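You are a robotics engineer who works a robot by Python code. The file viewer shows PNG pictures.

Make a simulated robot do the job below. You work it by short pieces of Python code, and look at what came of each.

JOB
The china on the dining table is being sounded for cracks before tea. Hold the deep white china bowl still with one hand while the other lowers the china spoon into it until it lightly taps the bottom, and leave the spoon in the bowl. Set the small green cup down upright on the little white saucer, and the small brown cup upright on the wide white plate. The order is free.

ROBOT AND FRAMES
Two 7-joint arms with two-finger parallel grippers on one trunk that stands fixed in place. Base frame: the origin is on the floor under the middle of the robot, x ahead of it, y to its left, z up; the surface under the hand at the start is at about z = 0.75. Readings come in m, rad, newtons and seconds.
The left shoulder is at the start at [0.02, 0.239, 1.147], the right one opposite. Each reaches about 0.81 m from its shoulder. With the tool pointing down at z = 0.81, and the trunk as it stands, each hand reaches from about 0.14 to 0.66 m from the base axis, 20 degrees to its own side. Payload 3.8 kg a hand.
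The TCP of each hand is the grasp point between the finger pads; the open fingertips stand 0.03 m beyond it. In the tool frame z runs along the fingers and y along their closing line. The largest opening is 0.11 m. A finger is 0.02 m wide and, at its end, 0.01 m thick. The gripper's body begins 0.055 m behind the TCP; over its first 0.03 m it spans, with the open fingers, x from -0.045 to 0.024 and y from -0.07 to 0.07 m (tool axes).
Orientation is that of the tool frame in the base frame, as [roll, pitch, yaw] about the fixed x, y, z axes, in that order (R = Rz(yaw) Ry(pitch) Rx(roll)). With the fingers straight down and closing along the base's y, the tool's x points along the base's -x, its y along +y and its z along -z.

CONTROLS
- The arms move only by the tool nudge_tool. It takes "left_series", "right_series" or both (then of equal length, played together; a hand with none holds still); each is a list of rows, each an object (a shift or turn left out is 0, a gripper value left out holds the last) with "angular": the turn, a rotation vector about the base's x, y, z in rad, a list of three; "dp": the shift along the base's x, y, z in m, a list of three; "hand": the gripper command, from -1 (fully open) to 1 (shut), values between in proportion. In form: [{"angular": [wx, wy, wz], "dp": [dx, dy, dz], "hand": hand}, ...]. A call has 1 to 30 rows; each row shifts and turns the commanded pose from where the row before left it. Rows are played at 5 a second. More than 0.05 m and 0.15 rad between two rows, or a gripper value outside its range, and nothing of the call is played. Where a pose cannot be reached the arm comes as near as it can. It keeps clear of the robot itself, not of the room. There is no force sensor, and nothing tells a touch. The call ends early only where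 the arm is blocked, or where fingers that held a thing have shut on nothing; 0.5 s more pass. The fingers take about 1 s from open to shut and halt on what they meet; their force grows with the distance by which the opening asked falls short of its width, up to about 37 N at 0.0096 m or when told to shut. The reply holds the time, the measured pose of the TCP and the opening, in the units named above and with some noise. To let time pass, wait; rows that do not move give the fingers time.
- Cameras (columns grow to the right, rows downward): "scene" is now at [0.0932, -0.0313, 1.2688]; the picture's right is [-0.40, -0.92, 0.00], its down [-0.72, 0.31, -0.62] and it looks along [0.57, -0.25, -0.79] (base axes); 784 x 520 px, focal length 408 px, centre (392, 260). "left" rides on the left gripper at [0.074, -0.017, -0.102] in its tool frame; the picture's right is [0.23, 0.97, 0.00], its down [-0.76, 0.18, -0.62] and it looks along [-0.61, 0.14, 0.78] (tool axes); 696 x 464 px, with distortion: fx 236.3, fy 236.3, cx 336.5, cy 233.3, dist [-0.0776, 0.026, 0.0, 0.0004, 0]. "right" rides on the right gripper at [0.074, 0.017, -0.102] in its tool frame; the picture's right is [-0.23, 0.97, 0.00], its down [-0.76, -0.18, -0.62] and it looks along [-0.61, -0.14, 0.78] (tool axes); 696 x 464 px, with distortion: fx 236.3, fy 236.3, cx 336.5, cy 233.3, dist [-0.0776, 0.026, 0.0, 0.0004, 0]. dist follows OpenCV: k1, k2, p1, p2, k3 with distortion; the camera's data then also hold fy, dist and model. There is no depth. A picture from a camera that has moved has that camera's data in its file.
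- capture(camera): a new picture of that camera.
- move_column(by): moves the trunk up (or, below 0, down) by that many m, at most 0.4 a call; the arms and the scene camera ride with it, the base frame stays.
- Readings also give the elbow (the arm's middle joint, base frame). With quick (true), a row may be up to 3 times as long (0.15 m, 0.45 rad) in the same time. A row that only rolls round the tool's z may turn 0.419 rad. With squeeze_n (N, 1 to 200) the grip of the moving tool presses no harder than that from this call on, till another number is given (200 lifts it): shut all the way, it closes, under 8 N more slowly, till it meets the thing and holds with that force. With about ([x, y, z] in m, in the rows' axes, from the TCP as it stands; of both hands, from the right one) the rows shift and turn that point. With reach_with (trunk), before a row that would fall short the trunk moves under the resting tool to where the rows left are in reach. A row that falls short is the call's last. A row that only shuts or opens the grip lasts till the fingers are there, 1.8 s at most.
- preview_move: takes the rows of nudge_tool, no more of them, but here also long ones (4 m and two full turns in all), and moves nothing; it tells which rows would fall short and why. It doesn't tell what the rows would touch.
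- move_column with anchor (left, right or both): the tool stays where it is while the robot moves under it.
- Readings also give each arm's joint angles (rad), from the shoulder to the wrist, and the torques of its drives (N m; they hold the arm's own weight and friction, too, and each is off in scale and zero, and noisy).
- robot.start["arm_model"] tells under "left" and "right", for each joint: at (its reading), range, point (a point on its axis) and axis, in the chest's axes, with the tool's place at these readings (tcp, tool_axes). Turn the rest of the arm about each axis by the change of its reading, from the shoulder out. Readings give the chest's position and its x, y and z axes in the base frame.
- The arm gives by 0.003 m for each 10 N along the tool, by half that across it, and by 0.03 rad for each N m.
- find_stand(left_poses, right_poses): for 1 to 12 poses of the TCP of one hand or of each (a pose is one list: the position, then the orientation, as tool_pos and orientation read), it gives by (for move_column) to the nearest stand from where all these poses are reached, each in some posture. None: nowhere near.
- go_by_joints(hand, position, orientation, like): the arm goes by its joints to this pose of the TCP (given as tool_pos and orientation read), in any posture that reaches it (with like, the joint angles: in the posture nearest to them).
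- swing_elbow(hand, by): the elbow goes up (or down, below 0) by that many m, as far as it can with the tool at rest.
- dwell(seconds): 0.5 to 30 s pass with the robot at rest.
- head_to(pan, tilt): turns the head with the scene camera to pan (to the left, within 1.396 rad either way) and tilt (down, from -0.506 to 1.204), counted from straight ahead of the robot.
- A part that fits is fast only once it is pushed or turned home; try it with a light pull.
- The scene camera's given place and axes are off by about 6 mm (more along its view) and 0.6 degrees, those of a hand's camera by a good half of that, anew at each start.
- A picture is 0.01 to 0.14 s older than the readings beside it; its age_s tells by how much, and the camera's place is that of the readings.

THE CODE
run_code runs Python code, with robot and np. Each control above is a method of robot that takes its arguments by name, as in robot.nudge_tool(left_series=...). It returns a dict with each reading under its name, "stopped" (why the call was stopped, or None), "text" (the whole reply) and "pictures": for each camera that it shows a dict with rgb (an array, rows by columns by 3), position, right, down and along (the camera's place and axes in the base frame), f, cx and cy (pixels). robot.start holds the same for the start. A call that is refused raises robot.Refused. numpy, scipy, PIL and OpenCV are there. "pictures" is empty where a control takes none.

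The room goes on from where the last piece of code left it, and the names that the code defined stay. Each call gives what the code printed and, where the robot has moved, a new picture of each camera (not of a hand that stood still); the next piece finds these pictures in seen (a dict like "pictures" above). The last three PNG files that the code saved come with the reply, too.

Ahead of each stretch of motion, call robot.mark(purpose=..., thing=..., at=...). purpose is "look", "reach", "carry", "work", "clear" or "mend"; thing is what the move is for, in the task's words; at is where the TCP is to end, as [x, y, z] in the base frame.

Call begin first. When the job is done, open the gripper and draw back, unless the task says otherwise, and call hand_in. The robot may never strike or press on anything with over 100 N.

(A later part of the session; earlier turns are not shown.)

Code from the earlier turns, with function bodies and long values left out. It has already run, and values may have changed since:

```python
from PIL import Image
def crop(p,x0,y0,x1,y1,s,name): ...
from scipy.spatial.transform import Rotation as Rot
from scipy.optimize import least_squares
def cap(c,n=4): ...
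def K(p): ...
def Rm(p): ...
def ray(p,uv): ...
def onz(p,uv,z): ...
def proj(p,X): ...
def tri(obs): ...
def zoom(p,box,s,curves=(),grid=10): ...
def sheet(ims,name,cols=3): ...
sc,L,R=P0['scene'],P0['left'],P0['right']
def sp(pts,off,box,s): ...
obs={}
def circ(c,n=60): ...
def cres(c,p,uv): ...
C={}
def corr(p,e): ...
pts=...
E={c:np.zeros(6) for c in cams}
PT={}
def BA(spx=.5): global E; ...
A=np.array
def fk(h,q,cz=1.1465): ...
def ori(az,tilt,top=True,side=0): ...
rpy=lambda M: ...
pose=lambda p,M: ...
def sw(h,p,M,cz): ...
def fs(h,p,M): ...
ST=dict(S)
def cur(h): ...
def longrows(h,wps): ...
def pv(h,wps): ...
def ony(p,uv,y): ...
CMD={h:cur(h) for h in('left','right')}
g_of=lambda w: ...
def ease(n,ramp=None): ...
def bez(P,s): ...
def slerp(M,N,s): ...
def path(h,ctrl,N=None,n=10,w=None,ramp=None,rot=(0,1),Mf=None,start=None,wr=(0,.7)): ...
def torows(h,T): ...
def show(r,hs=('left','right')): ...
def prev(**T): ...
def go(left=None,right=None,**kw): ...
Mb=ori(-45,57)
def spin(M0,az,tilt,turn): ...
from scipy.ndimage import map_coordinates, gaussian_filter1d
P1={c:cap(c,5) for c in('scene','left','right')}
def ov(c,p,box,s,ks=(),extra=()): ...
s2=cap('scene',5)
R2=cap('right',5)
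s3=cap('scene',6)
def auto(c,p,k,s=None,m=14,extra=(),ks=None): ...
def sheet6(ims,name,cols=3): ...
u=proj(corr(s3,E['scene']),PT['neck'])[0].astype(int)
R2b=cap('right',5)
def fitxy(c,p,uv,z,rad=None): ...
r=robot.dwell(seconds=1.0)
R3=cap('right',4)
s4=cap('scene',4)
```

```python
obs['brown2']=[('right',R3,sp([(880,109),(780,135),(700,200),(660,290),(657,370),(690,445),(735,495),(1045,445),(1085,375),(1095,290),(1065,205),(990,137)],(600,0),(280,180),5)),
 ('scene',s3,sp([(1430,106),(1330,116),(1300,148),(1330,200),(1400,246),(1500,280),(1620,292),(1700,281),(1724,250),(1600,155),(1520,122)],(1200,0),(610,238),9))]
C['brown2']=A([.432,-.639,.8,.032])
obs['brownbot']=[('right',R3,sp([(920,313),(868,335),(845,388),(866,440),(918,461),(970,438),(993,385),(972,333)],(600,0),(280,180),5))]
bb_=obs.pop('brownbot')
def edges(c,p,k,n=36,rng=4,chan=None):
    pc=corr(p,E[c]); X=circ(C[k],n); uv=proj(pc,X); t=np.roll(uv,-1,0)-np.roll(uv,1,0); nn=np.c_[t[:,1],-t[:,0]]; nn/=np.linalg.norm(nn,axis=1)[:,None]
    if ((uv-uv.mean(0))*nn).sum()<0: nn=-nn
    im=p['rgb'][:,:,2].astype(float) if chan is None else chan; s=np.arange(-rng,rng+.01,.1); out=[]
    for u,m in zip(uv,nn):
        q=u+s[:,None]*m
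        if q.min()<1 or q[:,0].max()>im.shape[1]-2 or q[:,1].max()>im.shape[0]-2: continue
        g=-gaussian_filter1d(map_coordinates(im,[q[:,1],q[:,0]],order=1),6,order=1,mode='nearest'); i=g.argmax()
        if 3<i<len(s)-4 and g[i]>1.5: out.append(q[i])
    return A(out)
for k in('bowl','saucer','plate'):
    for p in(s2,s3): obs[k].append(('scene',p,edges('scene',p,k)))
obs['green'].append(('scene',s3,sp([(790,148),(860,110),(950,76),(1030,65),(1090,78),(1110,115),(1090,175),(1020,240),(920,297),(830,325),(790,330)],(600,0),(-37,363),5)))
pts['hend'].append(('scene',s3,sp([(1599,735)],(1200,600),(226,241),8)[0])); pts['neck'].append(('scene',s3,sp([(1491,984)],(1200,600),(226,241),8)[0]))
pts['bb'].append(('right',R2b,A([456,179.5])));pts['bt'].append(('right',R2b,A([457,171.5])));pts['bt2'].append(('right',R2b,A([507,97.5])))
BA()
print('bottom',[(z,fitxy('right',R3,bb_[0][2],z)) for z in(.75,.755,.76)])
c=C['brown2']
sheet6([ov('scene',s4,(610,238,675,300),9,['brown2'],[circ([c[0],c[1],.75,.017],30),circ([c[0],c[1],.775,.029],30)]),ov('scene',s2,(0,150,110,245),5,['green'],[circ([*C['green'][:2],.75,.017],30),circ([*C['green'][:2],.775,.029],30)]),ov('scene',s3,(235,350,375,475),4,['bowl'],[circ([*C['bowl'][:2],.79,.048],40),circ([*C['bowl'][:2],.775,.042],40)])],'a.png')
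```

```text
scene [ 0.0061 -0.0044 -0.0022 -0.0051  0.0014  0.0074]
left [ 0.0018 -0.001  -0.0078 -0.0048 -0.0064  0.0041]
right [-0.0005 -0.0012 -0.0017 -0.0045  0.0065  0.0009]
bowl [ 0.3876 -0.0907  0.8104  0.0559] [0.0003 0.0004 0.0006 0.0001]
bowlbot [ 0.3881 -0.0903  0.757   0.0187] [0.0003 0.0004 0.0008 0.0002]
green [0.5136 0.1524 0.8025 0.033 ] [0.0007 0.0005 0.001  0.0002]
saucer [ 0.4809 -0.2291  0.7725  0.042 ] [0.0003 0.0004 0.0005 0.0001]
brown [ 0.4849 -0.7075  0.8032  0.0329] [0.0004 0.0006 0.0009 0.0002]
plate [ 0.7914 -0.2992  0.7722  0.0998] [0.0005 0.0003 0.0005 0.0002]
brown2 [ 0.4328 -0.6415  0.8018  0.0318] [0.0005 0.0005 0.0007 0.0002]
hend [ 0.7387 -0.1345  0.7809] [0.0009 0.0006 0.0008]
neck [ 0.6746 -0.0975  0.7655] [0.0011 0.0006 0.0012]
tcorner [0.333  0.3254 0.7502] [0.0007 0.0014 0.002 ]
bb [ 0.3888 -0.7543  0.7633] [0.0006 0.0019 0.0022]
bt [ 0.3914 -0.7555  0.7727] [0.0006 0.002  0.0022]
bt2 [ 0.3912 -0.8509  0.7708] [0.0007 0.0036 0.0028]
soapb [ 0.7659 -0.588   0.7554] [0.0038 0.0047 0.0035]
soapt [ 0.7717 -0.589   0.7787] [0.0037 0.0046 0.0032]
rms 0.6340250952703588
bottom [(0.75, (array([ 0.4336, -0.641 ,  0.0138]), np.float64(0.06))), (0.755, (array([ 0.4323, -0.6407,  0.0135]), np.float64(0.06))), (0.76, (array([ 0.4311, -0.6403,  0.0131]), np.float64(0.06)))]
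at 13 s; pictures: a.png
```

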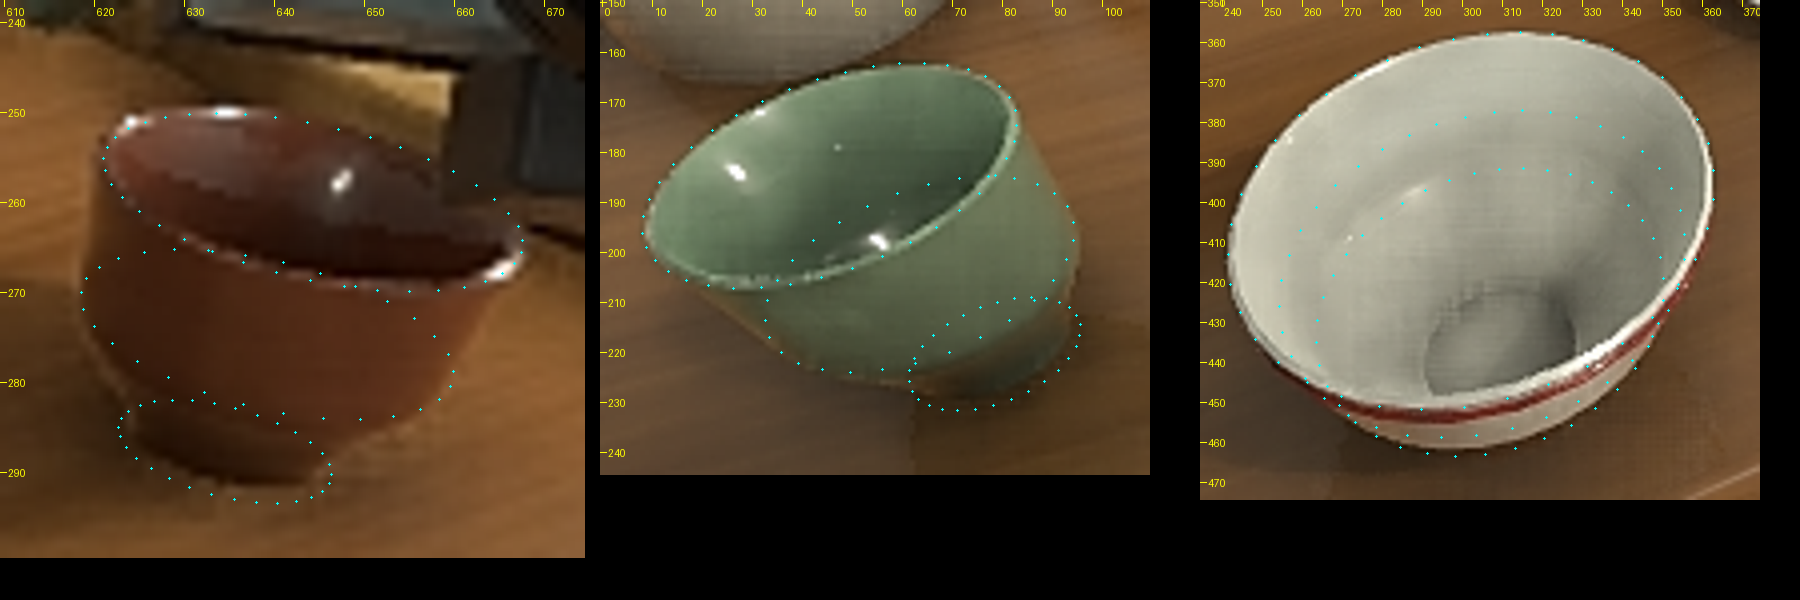

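```python
gB=A([.4328,-.6413,.786])-.01*Mb[:,2]
robot.mark(purpose='reach',thing='small brown cup',at=gB.tolist())
T=path('right',[gB+[0,0,.04],gB+[0,0,.03],gB],n=6)
if prev(right=T): go(right=T)
p=cap('right',3); ov('right',p,(180,100,520,330),4,['brown2']).save('a.png')
```

```text
right_series 6 max 0.014 0.0
every row is in reach
t 14.2 stopped None chest 0.9484
right [ 0.4272 -0.6352  0.7897] err [ 0.0003  0.0002 -0.0017] [-0.001 -0.002 -0.004] w 0.0943 elbow [0.0244, -0.5638, 0.9527] 
  q [1.08, 1.658, -1.29, 1.89, -2.62, 1.002, 1.456] tq [6.41, 6.35, 6.59, -0.33, -0.65, 0.14, -0.19]
at 14 s; pictures: scene, right, a.png
```

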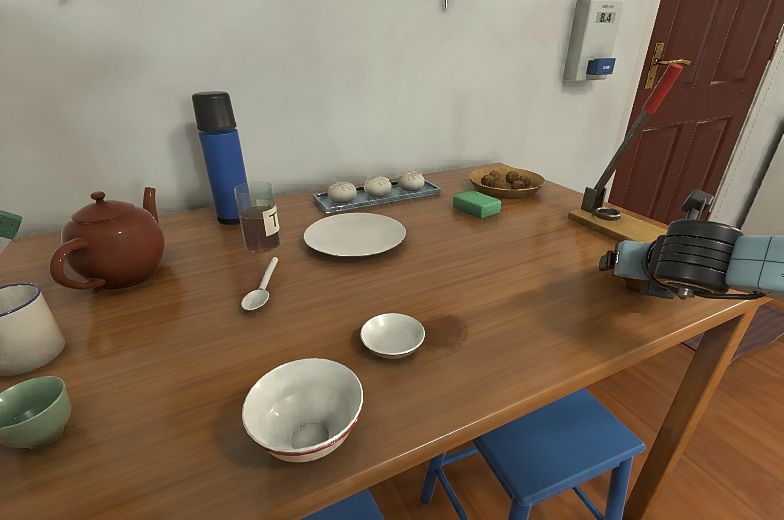

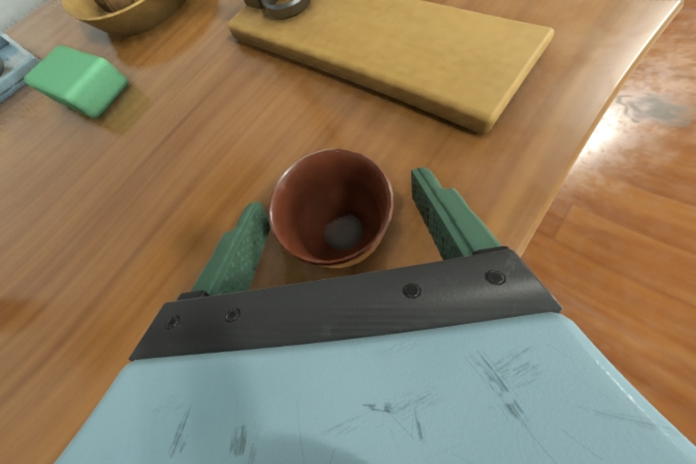

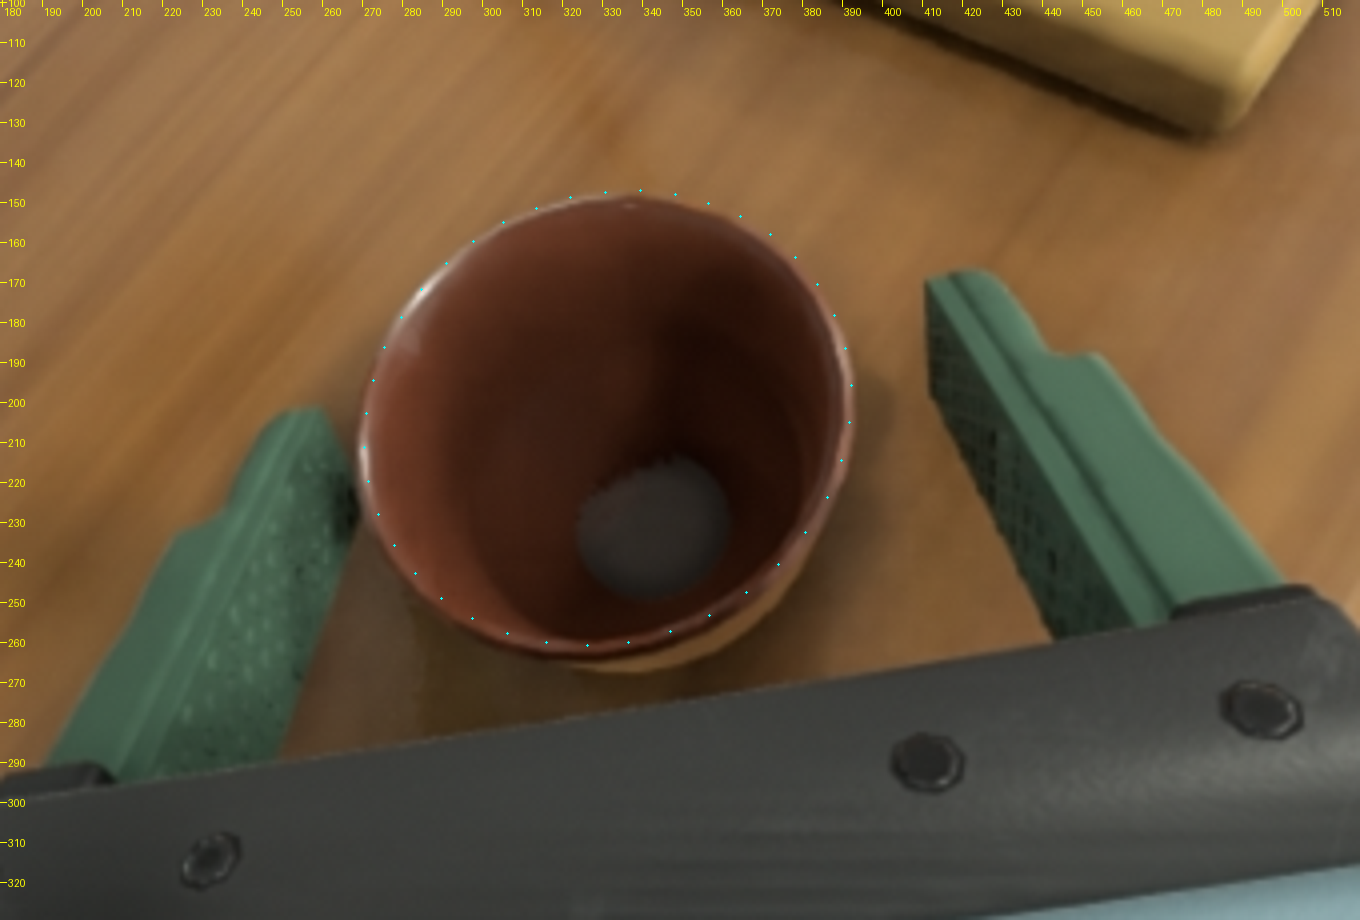

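```python
def grip(h,w,**kw): return go(**{h:[(CMD[h][0],CMD[h][1],g_of(w))]},**kw)
r=grip('right',0,squeeze_n=14)
zB=cur('right')[0][2]
RgB=cap('right',4); ov('right',RgB,(180,100,520,330),4,['brown2']).save('a.png')
Mp=ori(-5,57); gP=A([.788,-.299,.786])-.01*Mp[:,2]
print(sw('right',gP+[0,0,.006],Mp,.9484))
T=path('right',[gB+[0,0,.10],[.58,-.45,.89],gP+[-.02,-.01,.10],gP+[0,0,.026]],Mp,n=18,rot=(.05,.9))
prev(right=T)
```

```text
t 17.1 stopped None chest 0.9484
right [ 0.4271 -0.6355  0.79  ] err [ 0.0002 -0.0001 -0.0014] [ 0.    -0.002 -0.002] w 0.0633 elbow [0.0244, -0.5638, 0.9527] 
  q [1.08, 1.66, -1.29, 1.89, -2.62, 1.0, 1.454] tq [6.58, 6.69, 6.46, -0.63, -0.64, 0.08, -0.18]
0.6044973559953406
right_series 18 max 0.047 0.071
every row is in reach
at 17 s; pictures: scene, right, a.png
```

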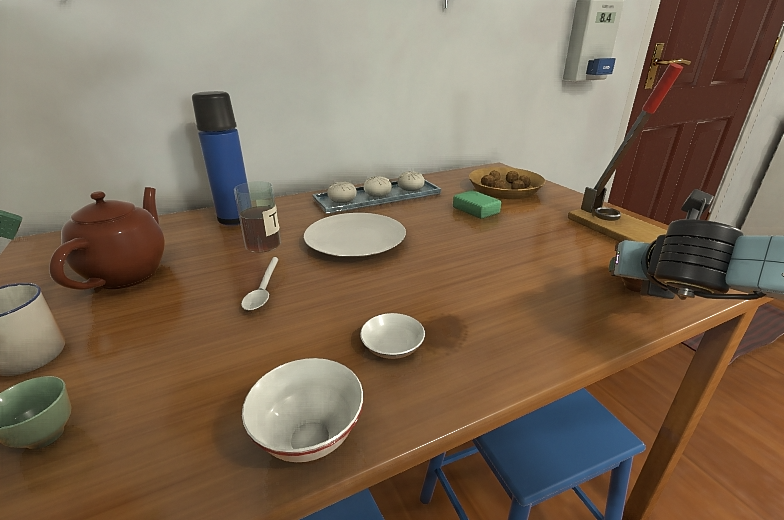

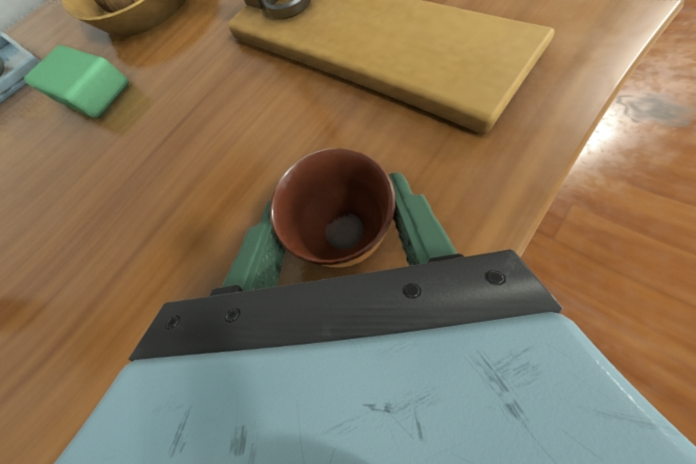

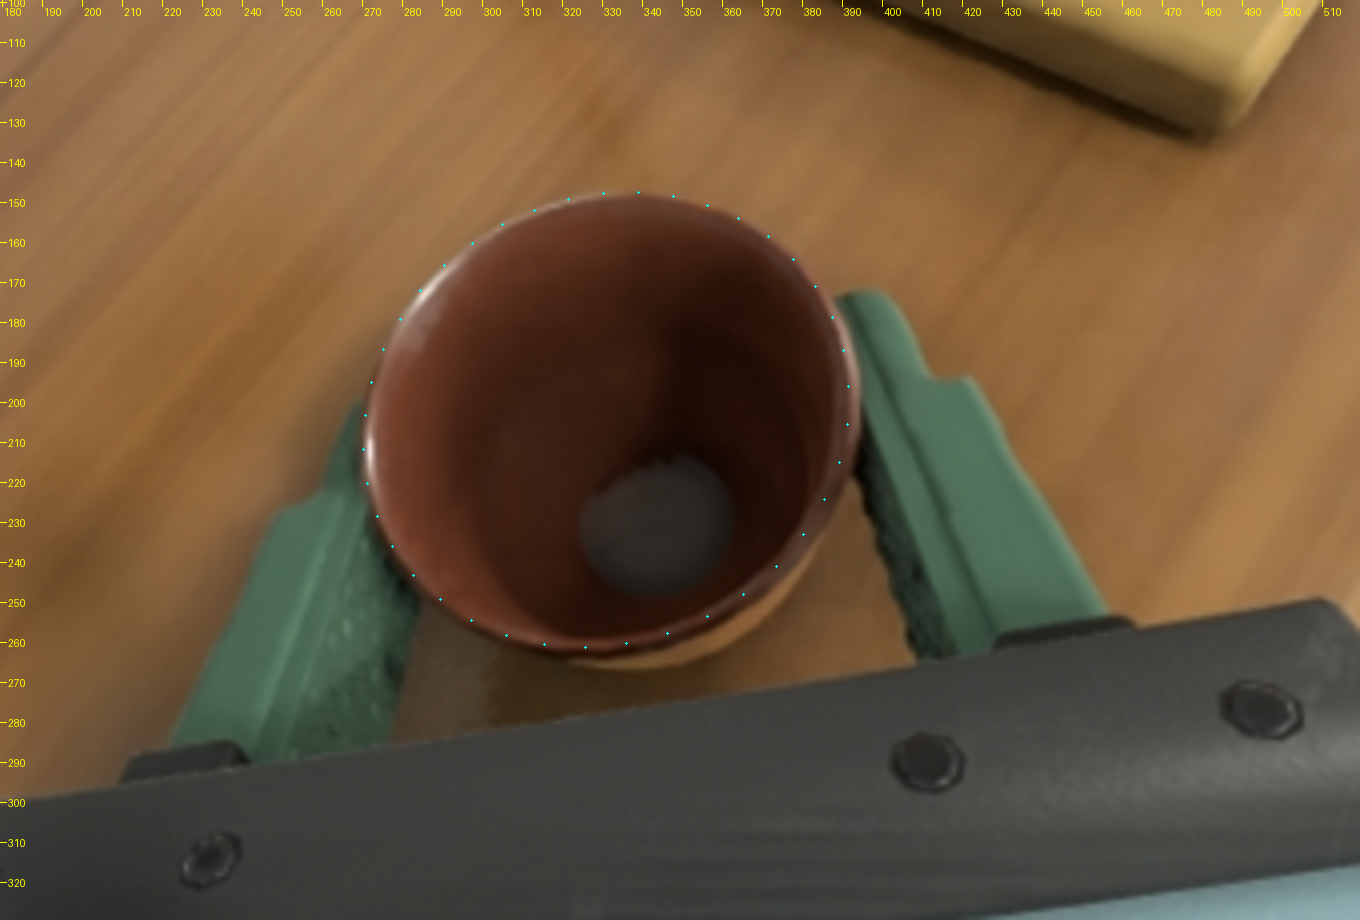

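```python
robot.mark(purpose='carry',thing='small brown cup',at=(gP+[0,0,.005]).tolist())
go(right=T)
p=cap('right',4); s=cap('scene',4)
ov('right',p,(130,50,560,330),3,['plate']).save('a.png'); ov('scene',s,(280,150,480,290),6,['plate']).save('b.png')
```

```text
t 21.3 stopped None chest 0.9466
right [ 0.778  -0.2992  0.8172] err [-0.0016 -0.0009 -0.0002] [-0.003  0.003  0.003] w 0.0633 elbow [0.3225, -0.3391, 0.9026] 
  q [1.395, 0.394, -1.168, 0.714, -2.374, 0.75, 0.531] tq [20.76, 1.2, 3.57, 2.38, -0.27, -0.63, -0.18]
at 21 s; pictures: scene, right, a.png, b.png
```

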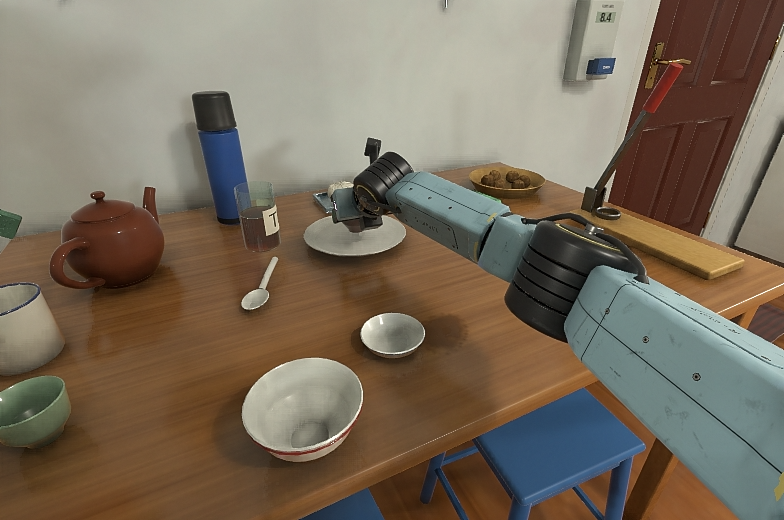

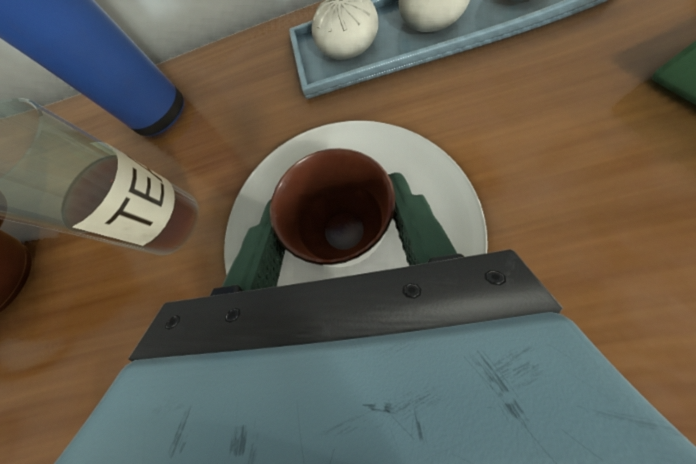

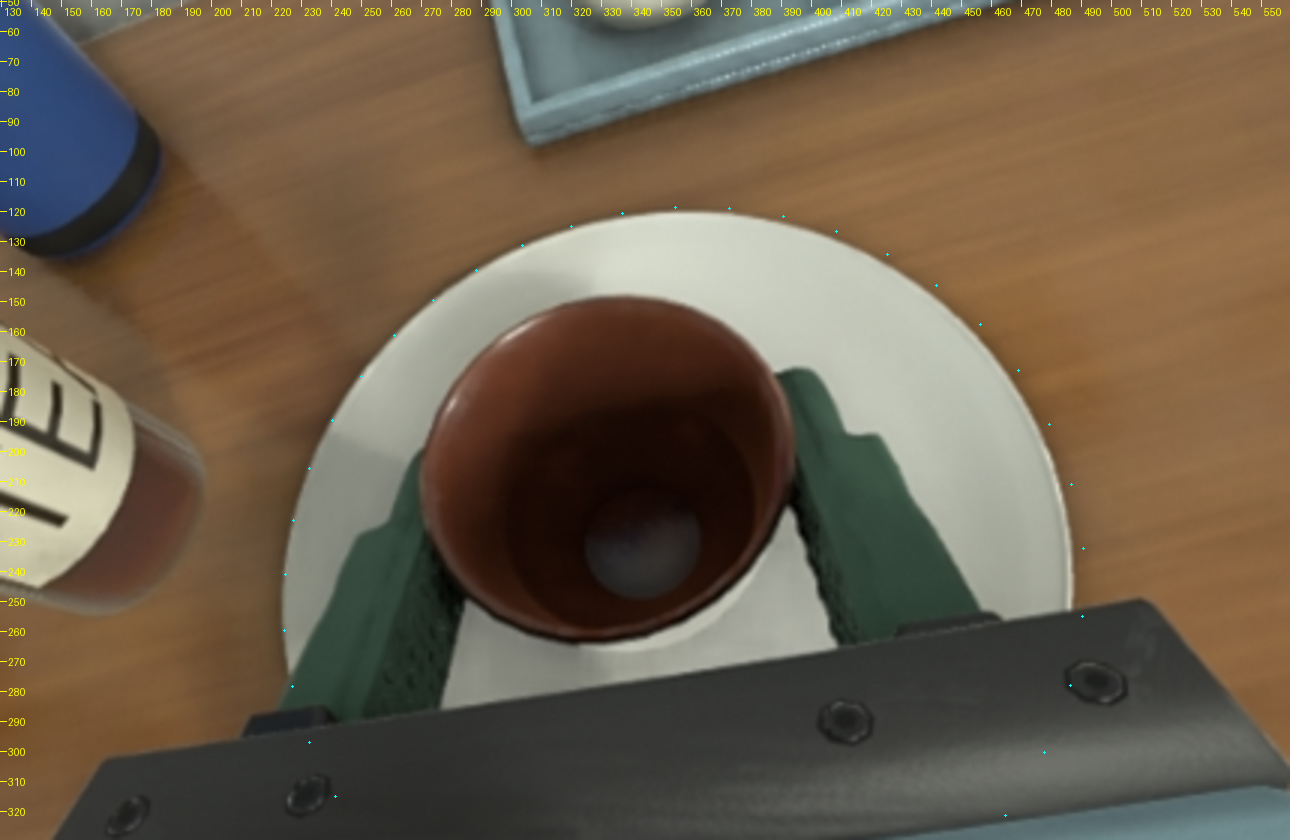

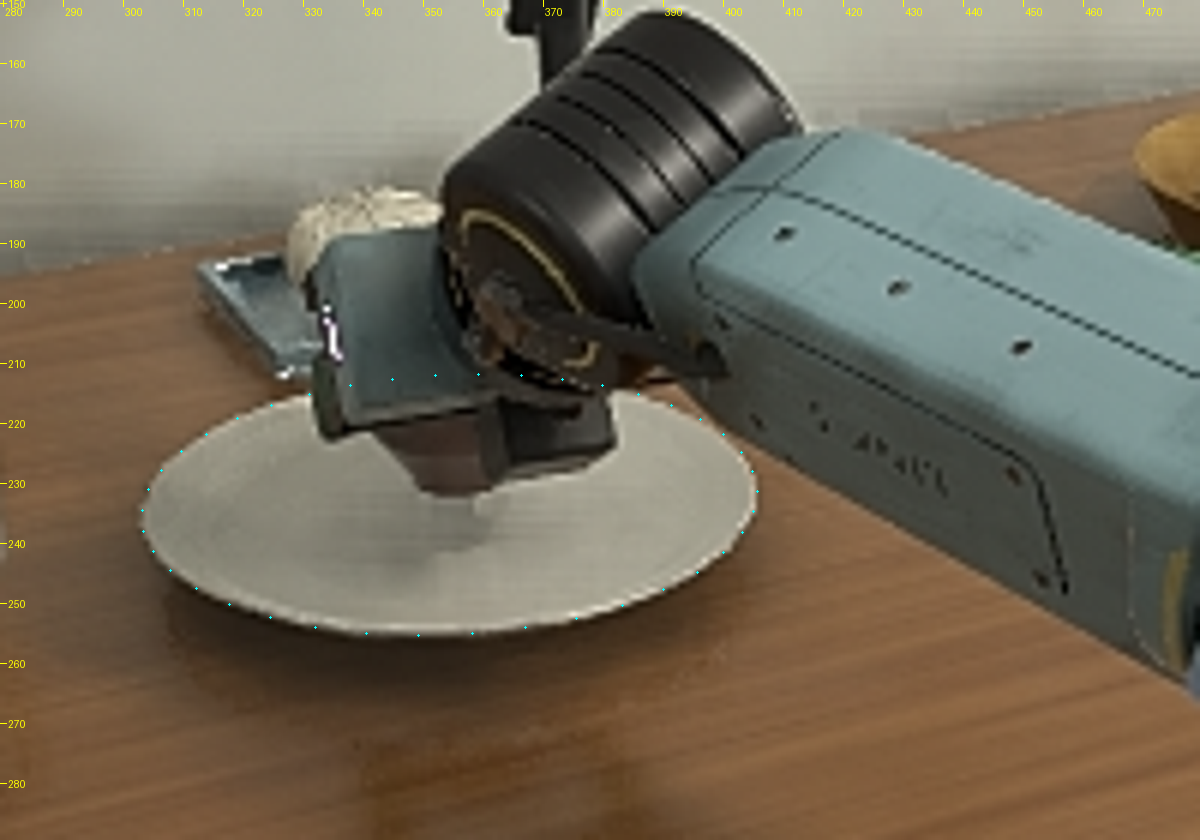

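```python
T=path('right',[[gP[0],gP[1],zB+.0062]],n=6)
go(right=T)
p=cap('right',4); s=cap('scene',4)
sheet([zoom(RgB,(250,130,420,280),4),zoom(p,(250,130,420,280),4)],'a.png'); ov('scene',s,(280,150,480,290),6,['plate']).save('b.png')
```

```text
t 22.8 stopped None chest 0.9467
right [ 0.7781 -0.2979  0.7965] err [-0.0015  0.0004  0.0003] [-0.004  0.001  0.001] w 0.0633 elbow [0.3224, -0.3324, 0.895] 
  q [1.365, 0.38, -1.173, 0.688, -2.391, 0.709, 0.545] tq [19.69, 0.25, 2.97, 2.1, -0.2, -0.46, -0.13]
at 23 s; pictures: scene, right, a.png, b.png
```

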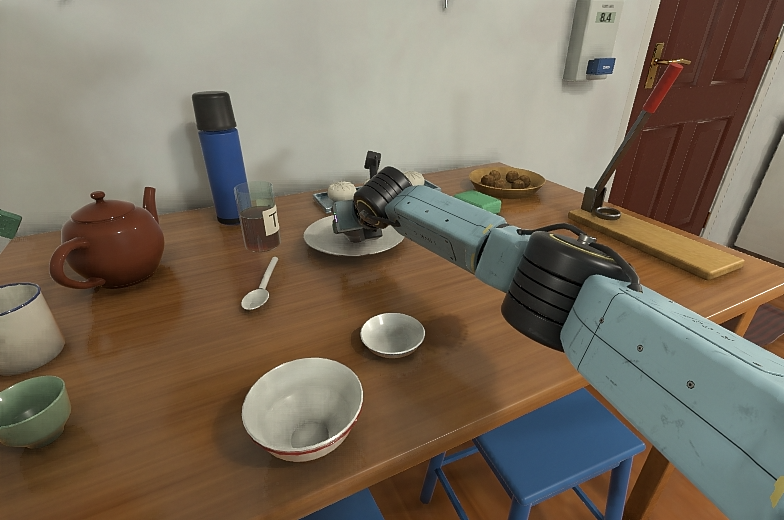

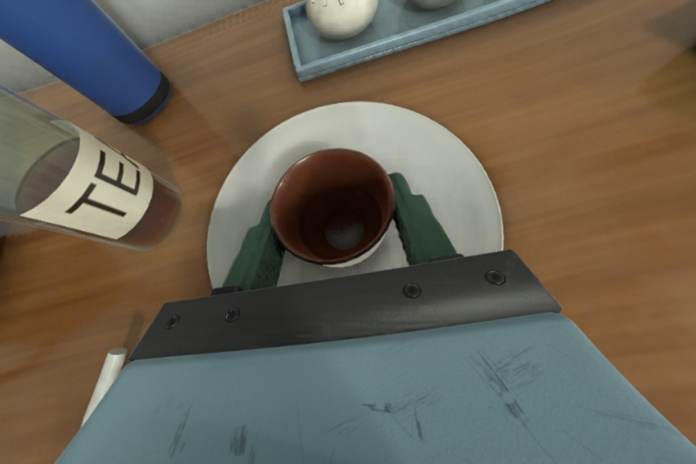

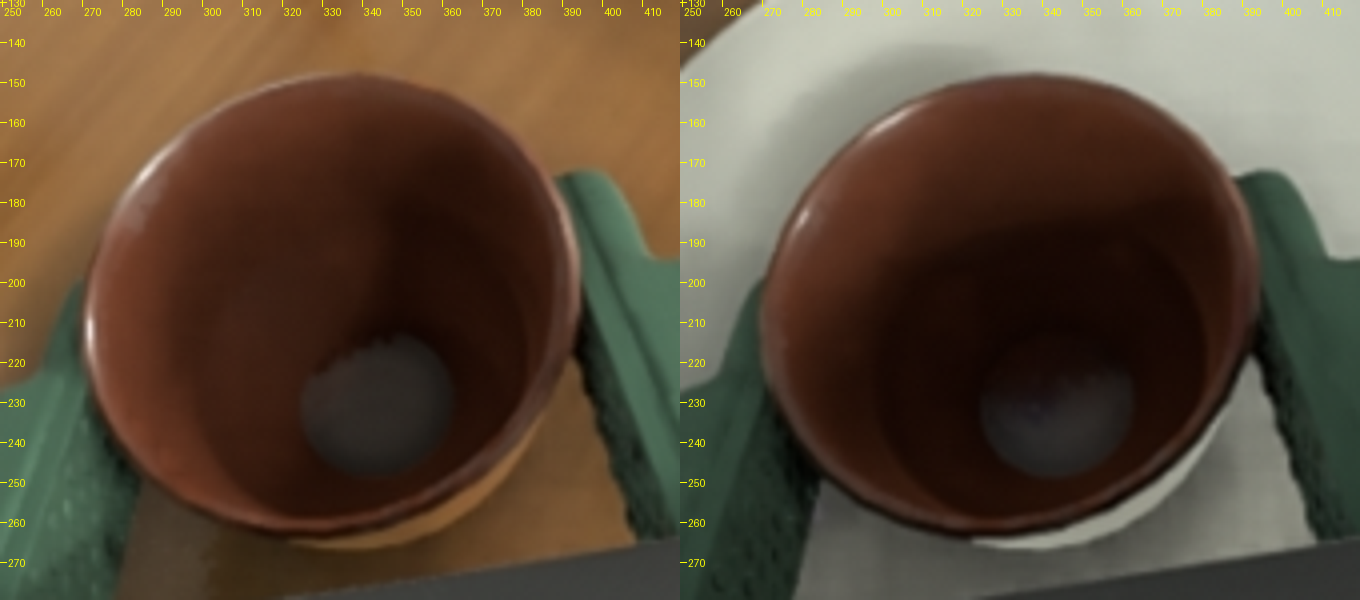

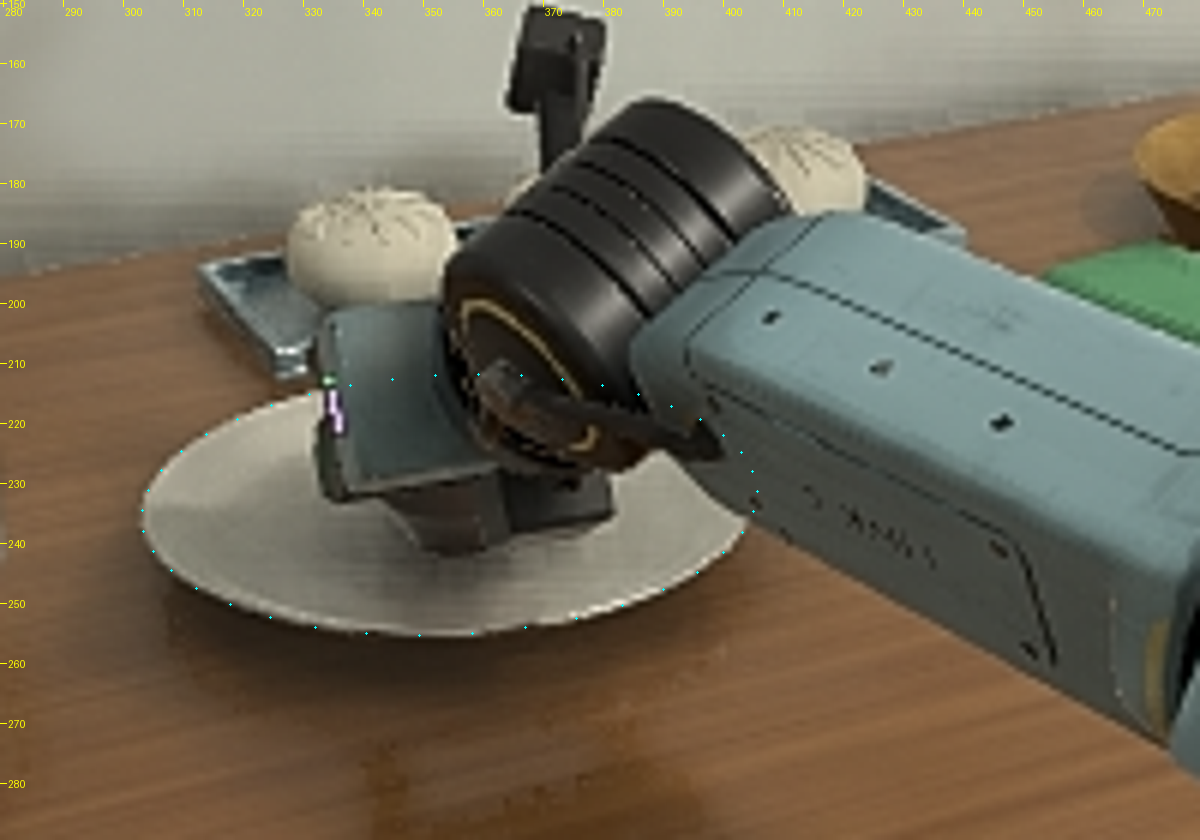

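```python
R4=p; s5=s; L2=cap('left',6)
obs['plate'].append(('right',R4,A([u for u in edges('right',R4,'plate',rng=5) if u[1]<245])))
Image.fromarray(L2['rgb']).resize((1392,928),Image.BICUBIC).save('b.png')
ln=A([PT['neck']+(PT['hend']-PT['neck'])*t for t in np.linspace(0,1,9)])
sheet6([ov('right',R4,(65,335,165,435),6,(),[ln]),ov('left',L2,(170,70,245,145),8,(),[ln]),ov('scene',s2,(230,42,305,117),8,(),[ln]),ov('scene',s5,(226,241,301,316),8,(),[ln]),ov('left',L,(225,165,300,240),8,(),[ln]),ov('scene',sc,(255,145,330,220),8,(),[ln])],'a.png')
```

```text
at 23 s; pictures: b.png, a.png
```

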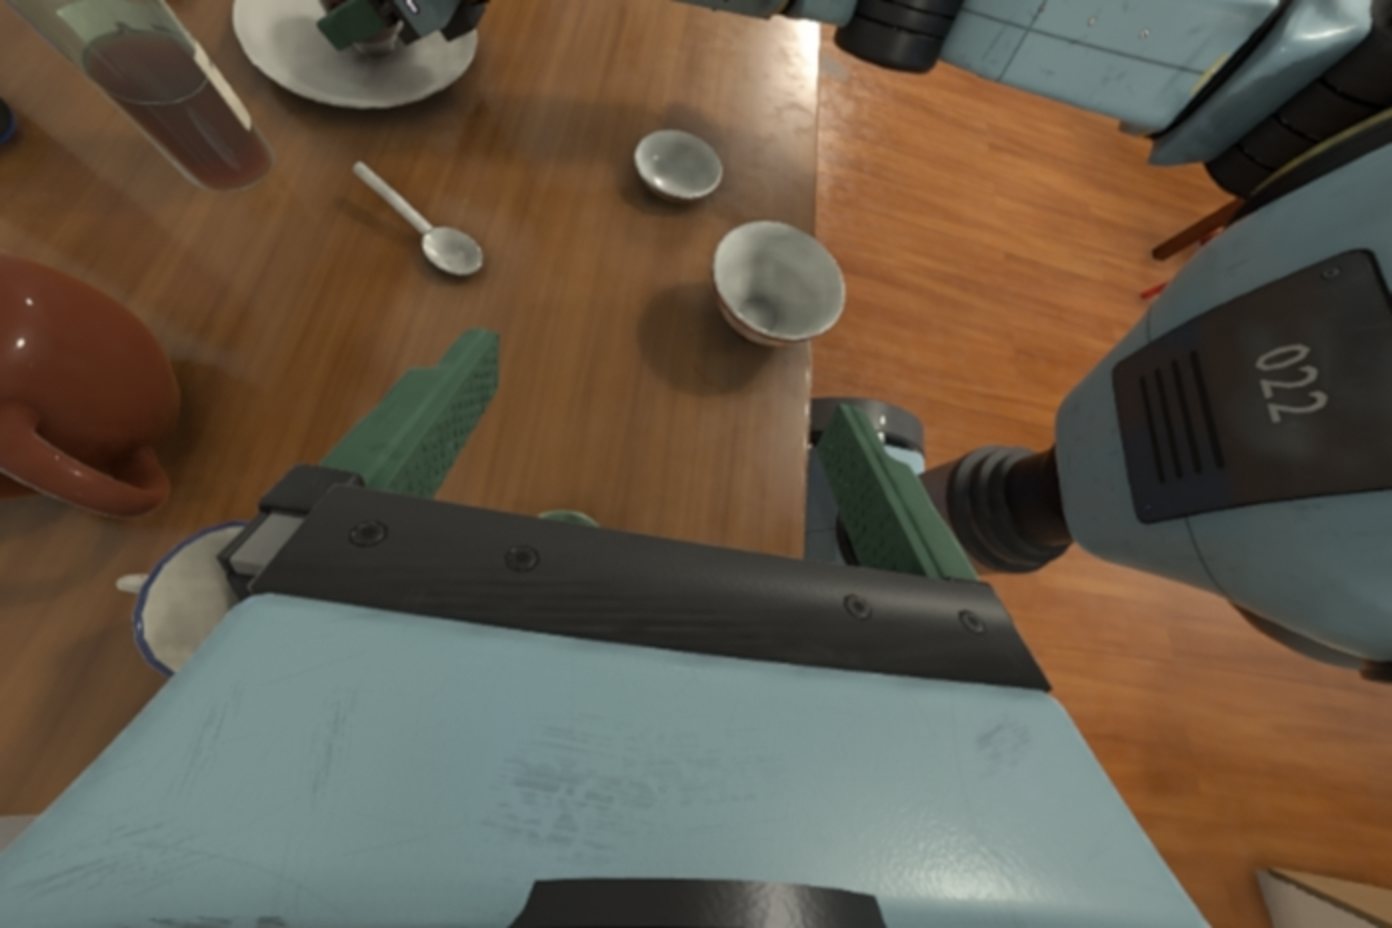

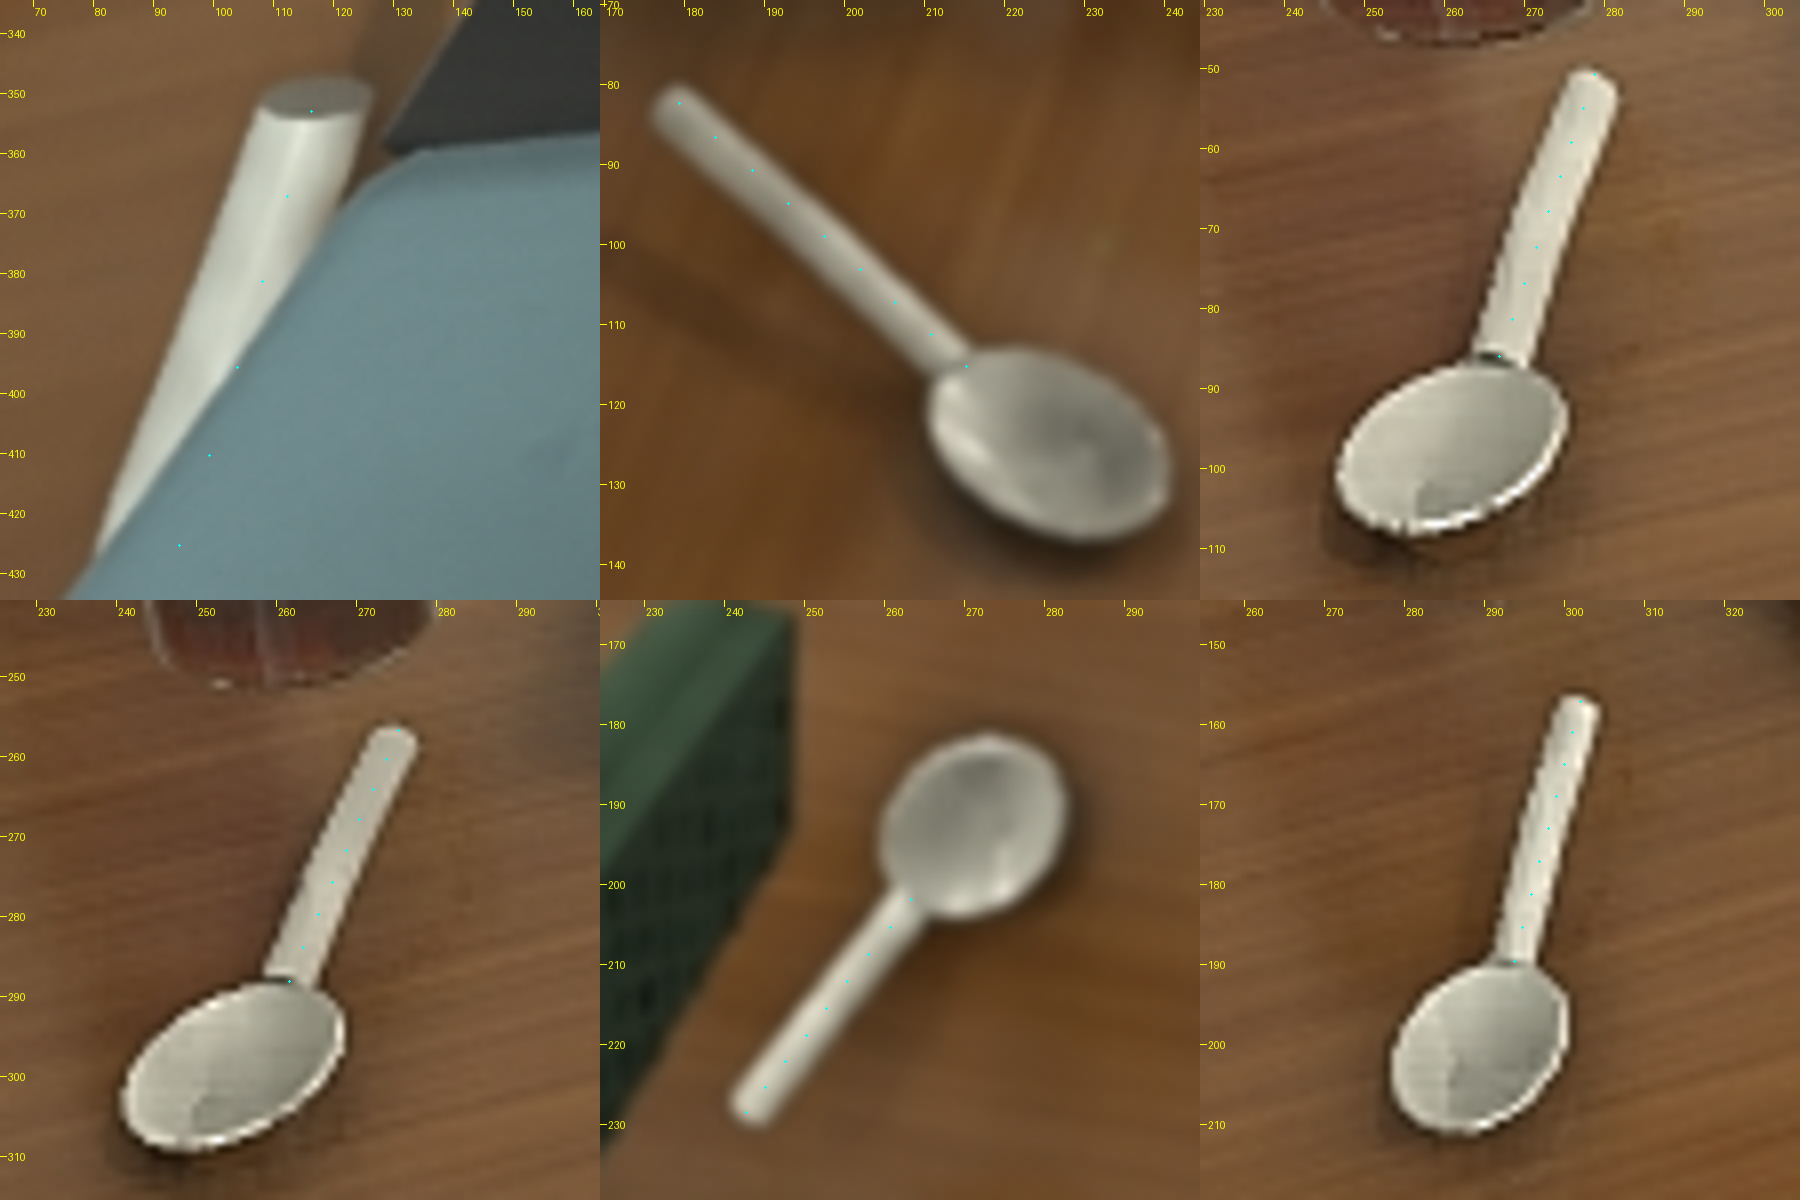

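```python
pts['hend'].append(('right',R4,A([117.,350.7])))
BA()
hd=[('left',L2,sp([(1020,347),(1100,365),(1150,410),(1171,470),(1150,520),(1085,541),(1000,520),(945,470),(927,415)],(600,0),(170,70),8)),
('scene',s2,sp([(1420,375),(1365,415),(1336,475),(1360,520),(1420,534),(1490,515),(1545,470),(1568,415),(1545,376)],(1200,0),(230,42),8)),
('left',L,sp([(990,735),(1045,755),(1068,810),(1050,870),(1010,905),(955,919),(880,855),(885,805),(930,755)],(600,600),(225,165),8)),
('scene',sc,sp([(1460,972),(1415,1010),(1391,1065),(1405,1112),(1455,1132),(1515,1113),(1555,1070),(1570,1025),(1555,980)],(1200,600),(255,145),8)),
('right',R,sp([(345,715),(380,735),(386,780),(355,845),(300,900),(250,928),(173,885),(190,825),(240,770),(295,732)],(0,600),(470,160),8))]
def ell(x,t):
    c=x[:3]; az,pt,a,b=x[3:]; u=A([np.cos(az)*np.cos(pt),np.sin(az)*np.cos(pt),np.sin(pt)]); v=A([-np.sin(az),np.cos(az),0]); return c+a*np.cos(t)[:,None]*u+b*np.sin(t)[:,None]*v
tt=np.linspace(0,2*np.pi,240,endpoint=False)
def cdist(q,uv):
    i=np.linalg.norm(uv[:,None]-q[None],axis=2).argmin(1); t=q[(i+1)%len(q)]-q[i-1]; t/=np.linalg.norm(t,axis=1)[:,None]; e=uv-q[i]; return e[:,0]*t[:,1]-e[:,1]*t[:,0]
r=least_squares(lambda x:np.concatenate([cdist(proj(corr(p,E[c]),ell(x,tt)),uv) for c,p,uv in hd]),[.653,-.085,.762,-.52,0,.025,.018],x_scale=[.01,.01,.01,.3,.3,.01,.01])
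HD=r.x; print('head',HD.round(4),np.sqrt(np.mean(r.fun**2)),'tip',ell(HD,A([np.pi,0])).round(4))
d=PT['hend']-HD[:3]; print('az',np.degrees(np.arctan2(d[1],d[0])))
gl=tri([(corr(s3,E['scene']),A([254,188.])),(corr(sc,E['scene']),A([275.5,84.5]))]); print('glass top',gl)
```

```text
scene [ 0.0044 -0.0051 -0.0032 -0.0058  0.0031  0.0077]
left [ 0.003  -0.0006 -0.0083 -0.0043 -0.0071  0.0035]
right [ 0.0009 -0.0008 -0.0034 -0.0038  0.0052  0.0008]
bowl [ 0.3871 -0.0896  0.8119  0.0558] [0.0003 0.0003 0.0005 0.0001]
bowlbot [ 0.3876 -0.0893  0.7587  0.0186] [0.0003 0.0003 0.0008 0.0002]
green [0.513  0.1528 0.804  0.0329] [0.0006 0.0005 0.0009 0.0002]
saucer [ 0.4803 -0.2281  0.7738  0.042 ] [0.0003 0.0003 0.0005 0.0001]
brown [ 0.4842 -0.7076  0.804   0.0329] [0.0004 0.0006 0.0008 0.0002]
plate [ 0.7908 -0.2981  0.7732  0.0997] [0.0004 0.0002 0.0004 0.0001]
brown2 [ 0.4316 -0.6417  0.8021  0.032 ] [0.0004 0.0004 0.0006 0.0002]
hend [ 0.7389 -0.134   0.7811] [0.0005 0.0006 0.0006]
neck [ 0.6738 -0.0967  0.7667] [0.001  0.0006 0.0011]
tcorner [0.333  0.3254 0.752 ] [0.0007 0.0014 0.0019]
bb [ 0.3875 -0.7546  0.7641] [0.0006 0.0018 0.0021]
bt [ 0.3901 -0.7558  0.7735] [0.0006 0.0019 0.0021]
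bt2 [ 0.3899 -0.8504  0.7724] [0.0006 0.0035 0.0027]
soapb [ 0.7663 -0.5887  0.7556] [0.0038 0.0047 0.0035]
soapt [ 0.7722 -0.5897  0.7789] [0.0037 0.0047 0.0032]
rms 0.6867269946155049
head [ 0.6521 -0.0829  0.7655 -0.4978 -0.013   0.0283  0.0198] 0.449109081213813 tip [[ 0.6272 -0.0694  0.7659]
 [ 0.6769 -0.0964  0.7651]]
az -30.48836548679078
glass top (array([ 0.85640061, -0.13238233,  0.86760233]), [array([-0.2,  0. ]), array([ 0.1, -0. ])])
at 23 s; pictures: none, as the robot has not moved
```

```python
ZT=.752
def Qs(al,ph): return Rot.from_euler('z',al,degrees=True).as_matrix()@Rot.from_euler('y',-ph,degrees=True).as_matrix()
O0=A([.6272,-.0698,ZT]); Q0=Qs(-30,0)          # spoon frame: x from tip to handle end, z above table
hz=lambda s:np.interp(s,[.055,.07,.09,.11,.129],[.012,.018,.0235,.027,.029])
MRs=ori(0,30); pRs=A([.073,0,hz(.073)])-.020*MRs[:,2]
MLs=ori(180,70); pLs=A([.115,0,hz(.115)])-.017*MLs[:,2]
gS=O0+Q0@pRs; MS=Q0@MRs; print(gS,sw('right',gS,MS,.947))
QH=Qs(90,15); OH=A([.48,0.0,.90])-QH@A([.1,0,.025])
gRH,MRH=OH+QH@pRs,QH@MRs; gLH,MLH=OH+QH@pLs,QH@MLs; print(gRH,gLH)
cb=A([.3873,-.0897,.7585])
MBo=ori(70,62); gBo=A([cb[0],cb[1],.776])-.026*MBo[:,2]
QT=Qs(90,50); OT=cb+[0,-.005,0]-QT@A([.002,0,.009]); gLT,MLT=OT+QT@pLs,QT@MLs; print(gBo,gLT)
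Rw=[(CMD['right'][0]+[-.05,0,.07],Mp,.085),(gS-.04*MS[:,2],MS,.035),(gS,MS,.01),(gS+[-.02,0,.06],MS,.01),(gRH,MRH,.01),(gRH,MRH,.01),(gRH,MRH,.01),(gBo-.07*MBo[:,2],MBo,.11),(gBo,MBo,.096),(gBo,MBo,.096)]
l0=(*CMD['left'],.11)
Lw=[l0,l0,l0,l0,(gLH-.05*MLH[:,2],MLH,.035),(gLH,MLH,.035),(gLH,MLH,.01),(gLH,MLH,.01),(gLT+[0,0,.08],MLT,.01),(gLT,MLT,.01)]
def lr(h,W):
    rows=longrows(h,[w[:2] for w in W])
    for r,w in zip(rows,W): r['hand']=g_of(w[2])
    return rows
print(robot.preview_move(left_series=lr('left',Lw),right_series=lr('right',Rw))['text'])
```

```text
[ 0.6817596  -0.1013      0.78814551] 0.6083278555998319
[ 0.48       -0.03862393  0.90118943] [0.48       0.02776061 0.91607332]
[ 0.37944837 -0.11127218  0.78820626] [ 0.3873     -0.03044264  0.87294628]
every row is in reach
at 23 s; pictures: scene
```

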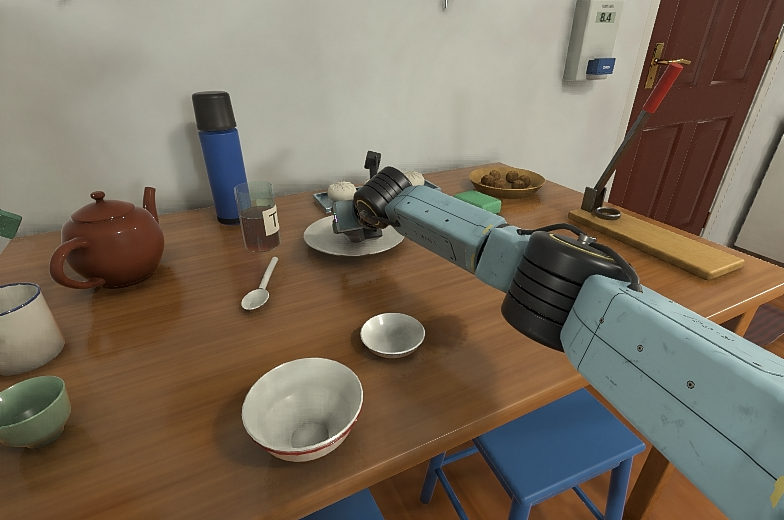

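```python
robot.mark(purpose='clear',thing='small brown cup',at=(CMD['right'][0]+[-.05,0,.07]).tolist())
grip('right',.088)
p=cap('right',4); sheet([zoom(R4,(250,130,420,280),4),zoom(p,(250,130,420,280),4)],'a.png')
p0=CMD['right'][0]; preS=gS-.045*MS[:,2]
T=path('right',[p0+[-.055,.004,.065],p0+[-.09,.008,.11],preS+[-.02,0,.08],preS],MS,n=15,w=.036,wr=(.4,.75),rot=(.2,.95))
prev(right=T); print(A([t[0] for t in T]).round(3))
```

```text
t 23.6 stopped None chest 0.9466
right [ 0.779  -0.2978  0.7954] err [-0.0006  0.0005 -0.0008] [-0.004  0.001  0.001] w 0.0876 elbow [0.3243, -0.3332, 0.8945] 
  q [1.363, 0.382, -1.175, 0.688, -2.393, 0.707, 0.546] tq [21.22, 0.41, 3.36, 1.96, -0.24, -0.58, -0.19]
right_series 15 max 0.034 0.089
every row is in reach
[[ 0.777 -0.298  0.799]
 [ 0.771 -0.298  0.807]
 [ 0.76  -0.296  0.82 ]
 [ 0.745 -0.292  0.837]
 [ 0.728 -0.282  0.855]
 [ 0.71  -0.263  0.871]
 [ 0.694 -0.236  0.882]
 [ 0.681 -0.205  0.886]
 [ 0.67  -0.173  0.885]
 [ 0.663 -0.144  0.879]
 [ 0.659 -0.119  0.869]
 [ 0.658 -0.101  0.855]
 [ 0.659 -0.092  0.841]
 [ 0.661 -0.09   0.831]
 [ 0.662 -0.09   0.827]]
at 24 s; pictures: scene, right, a.png
```

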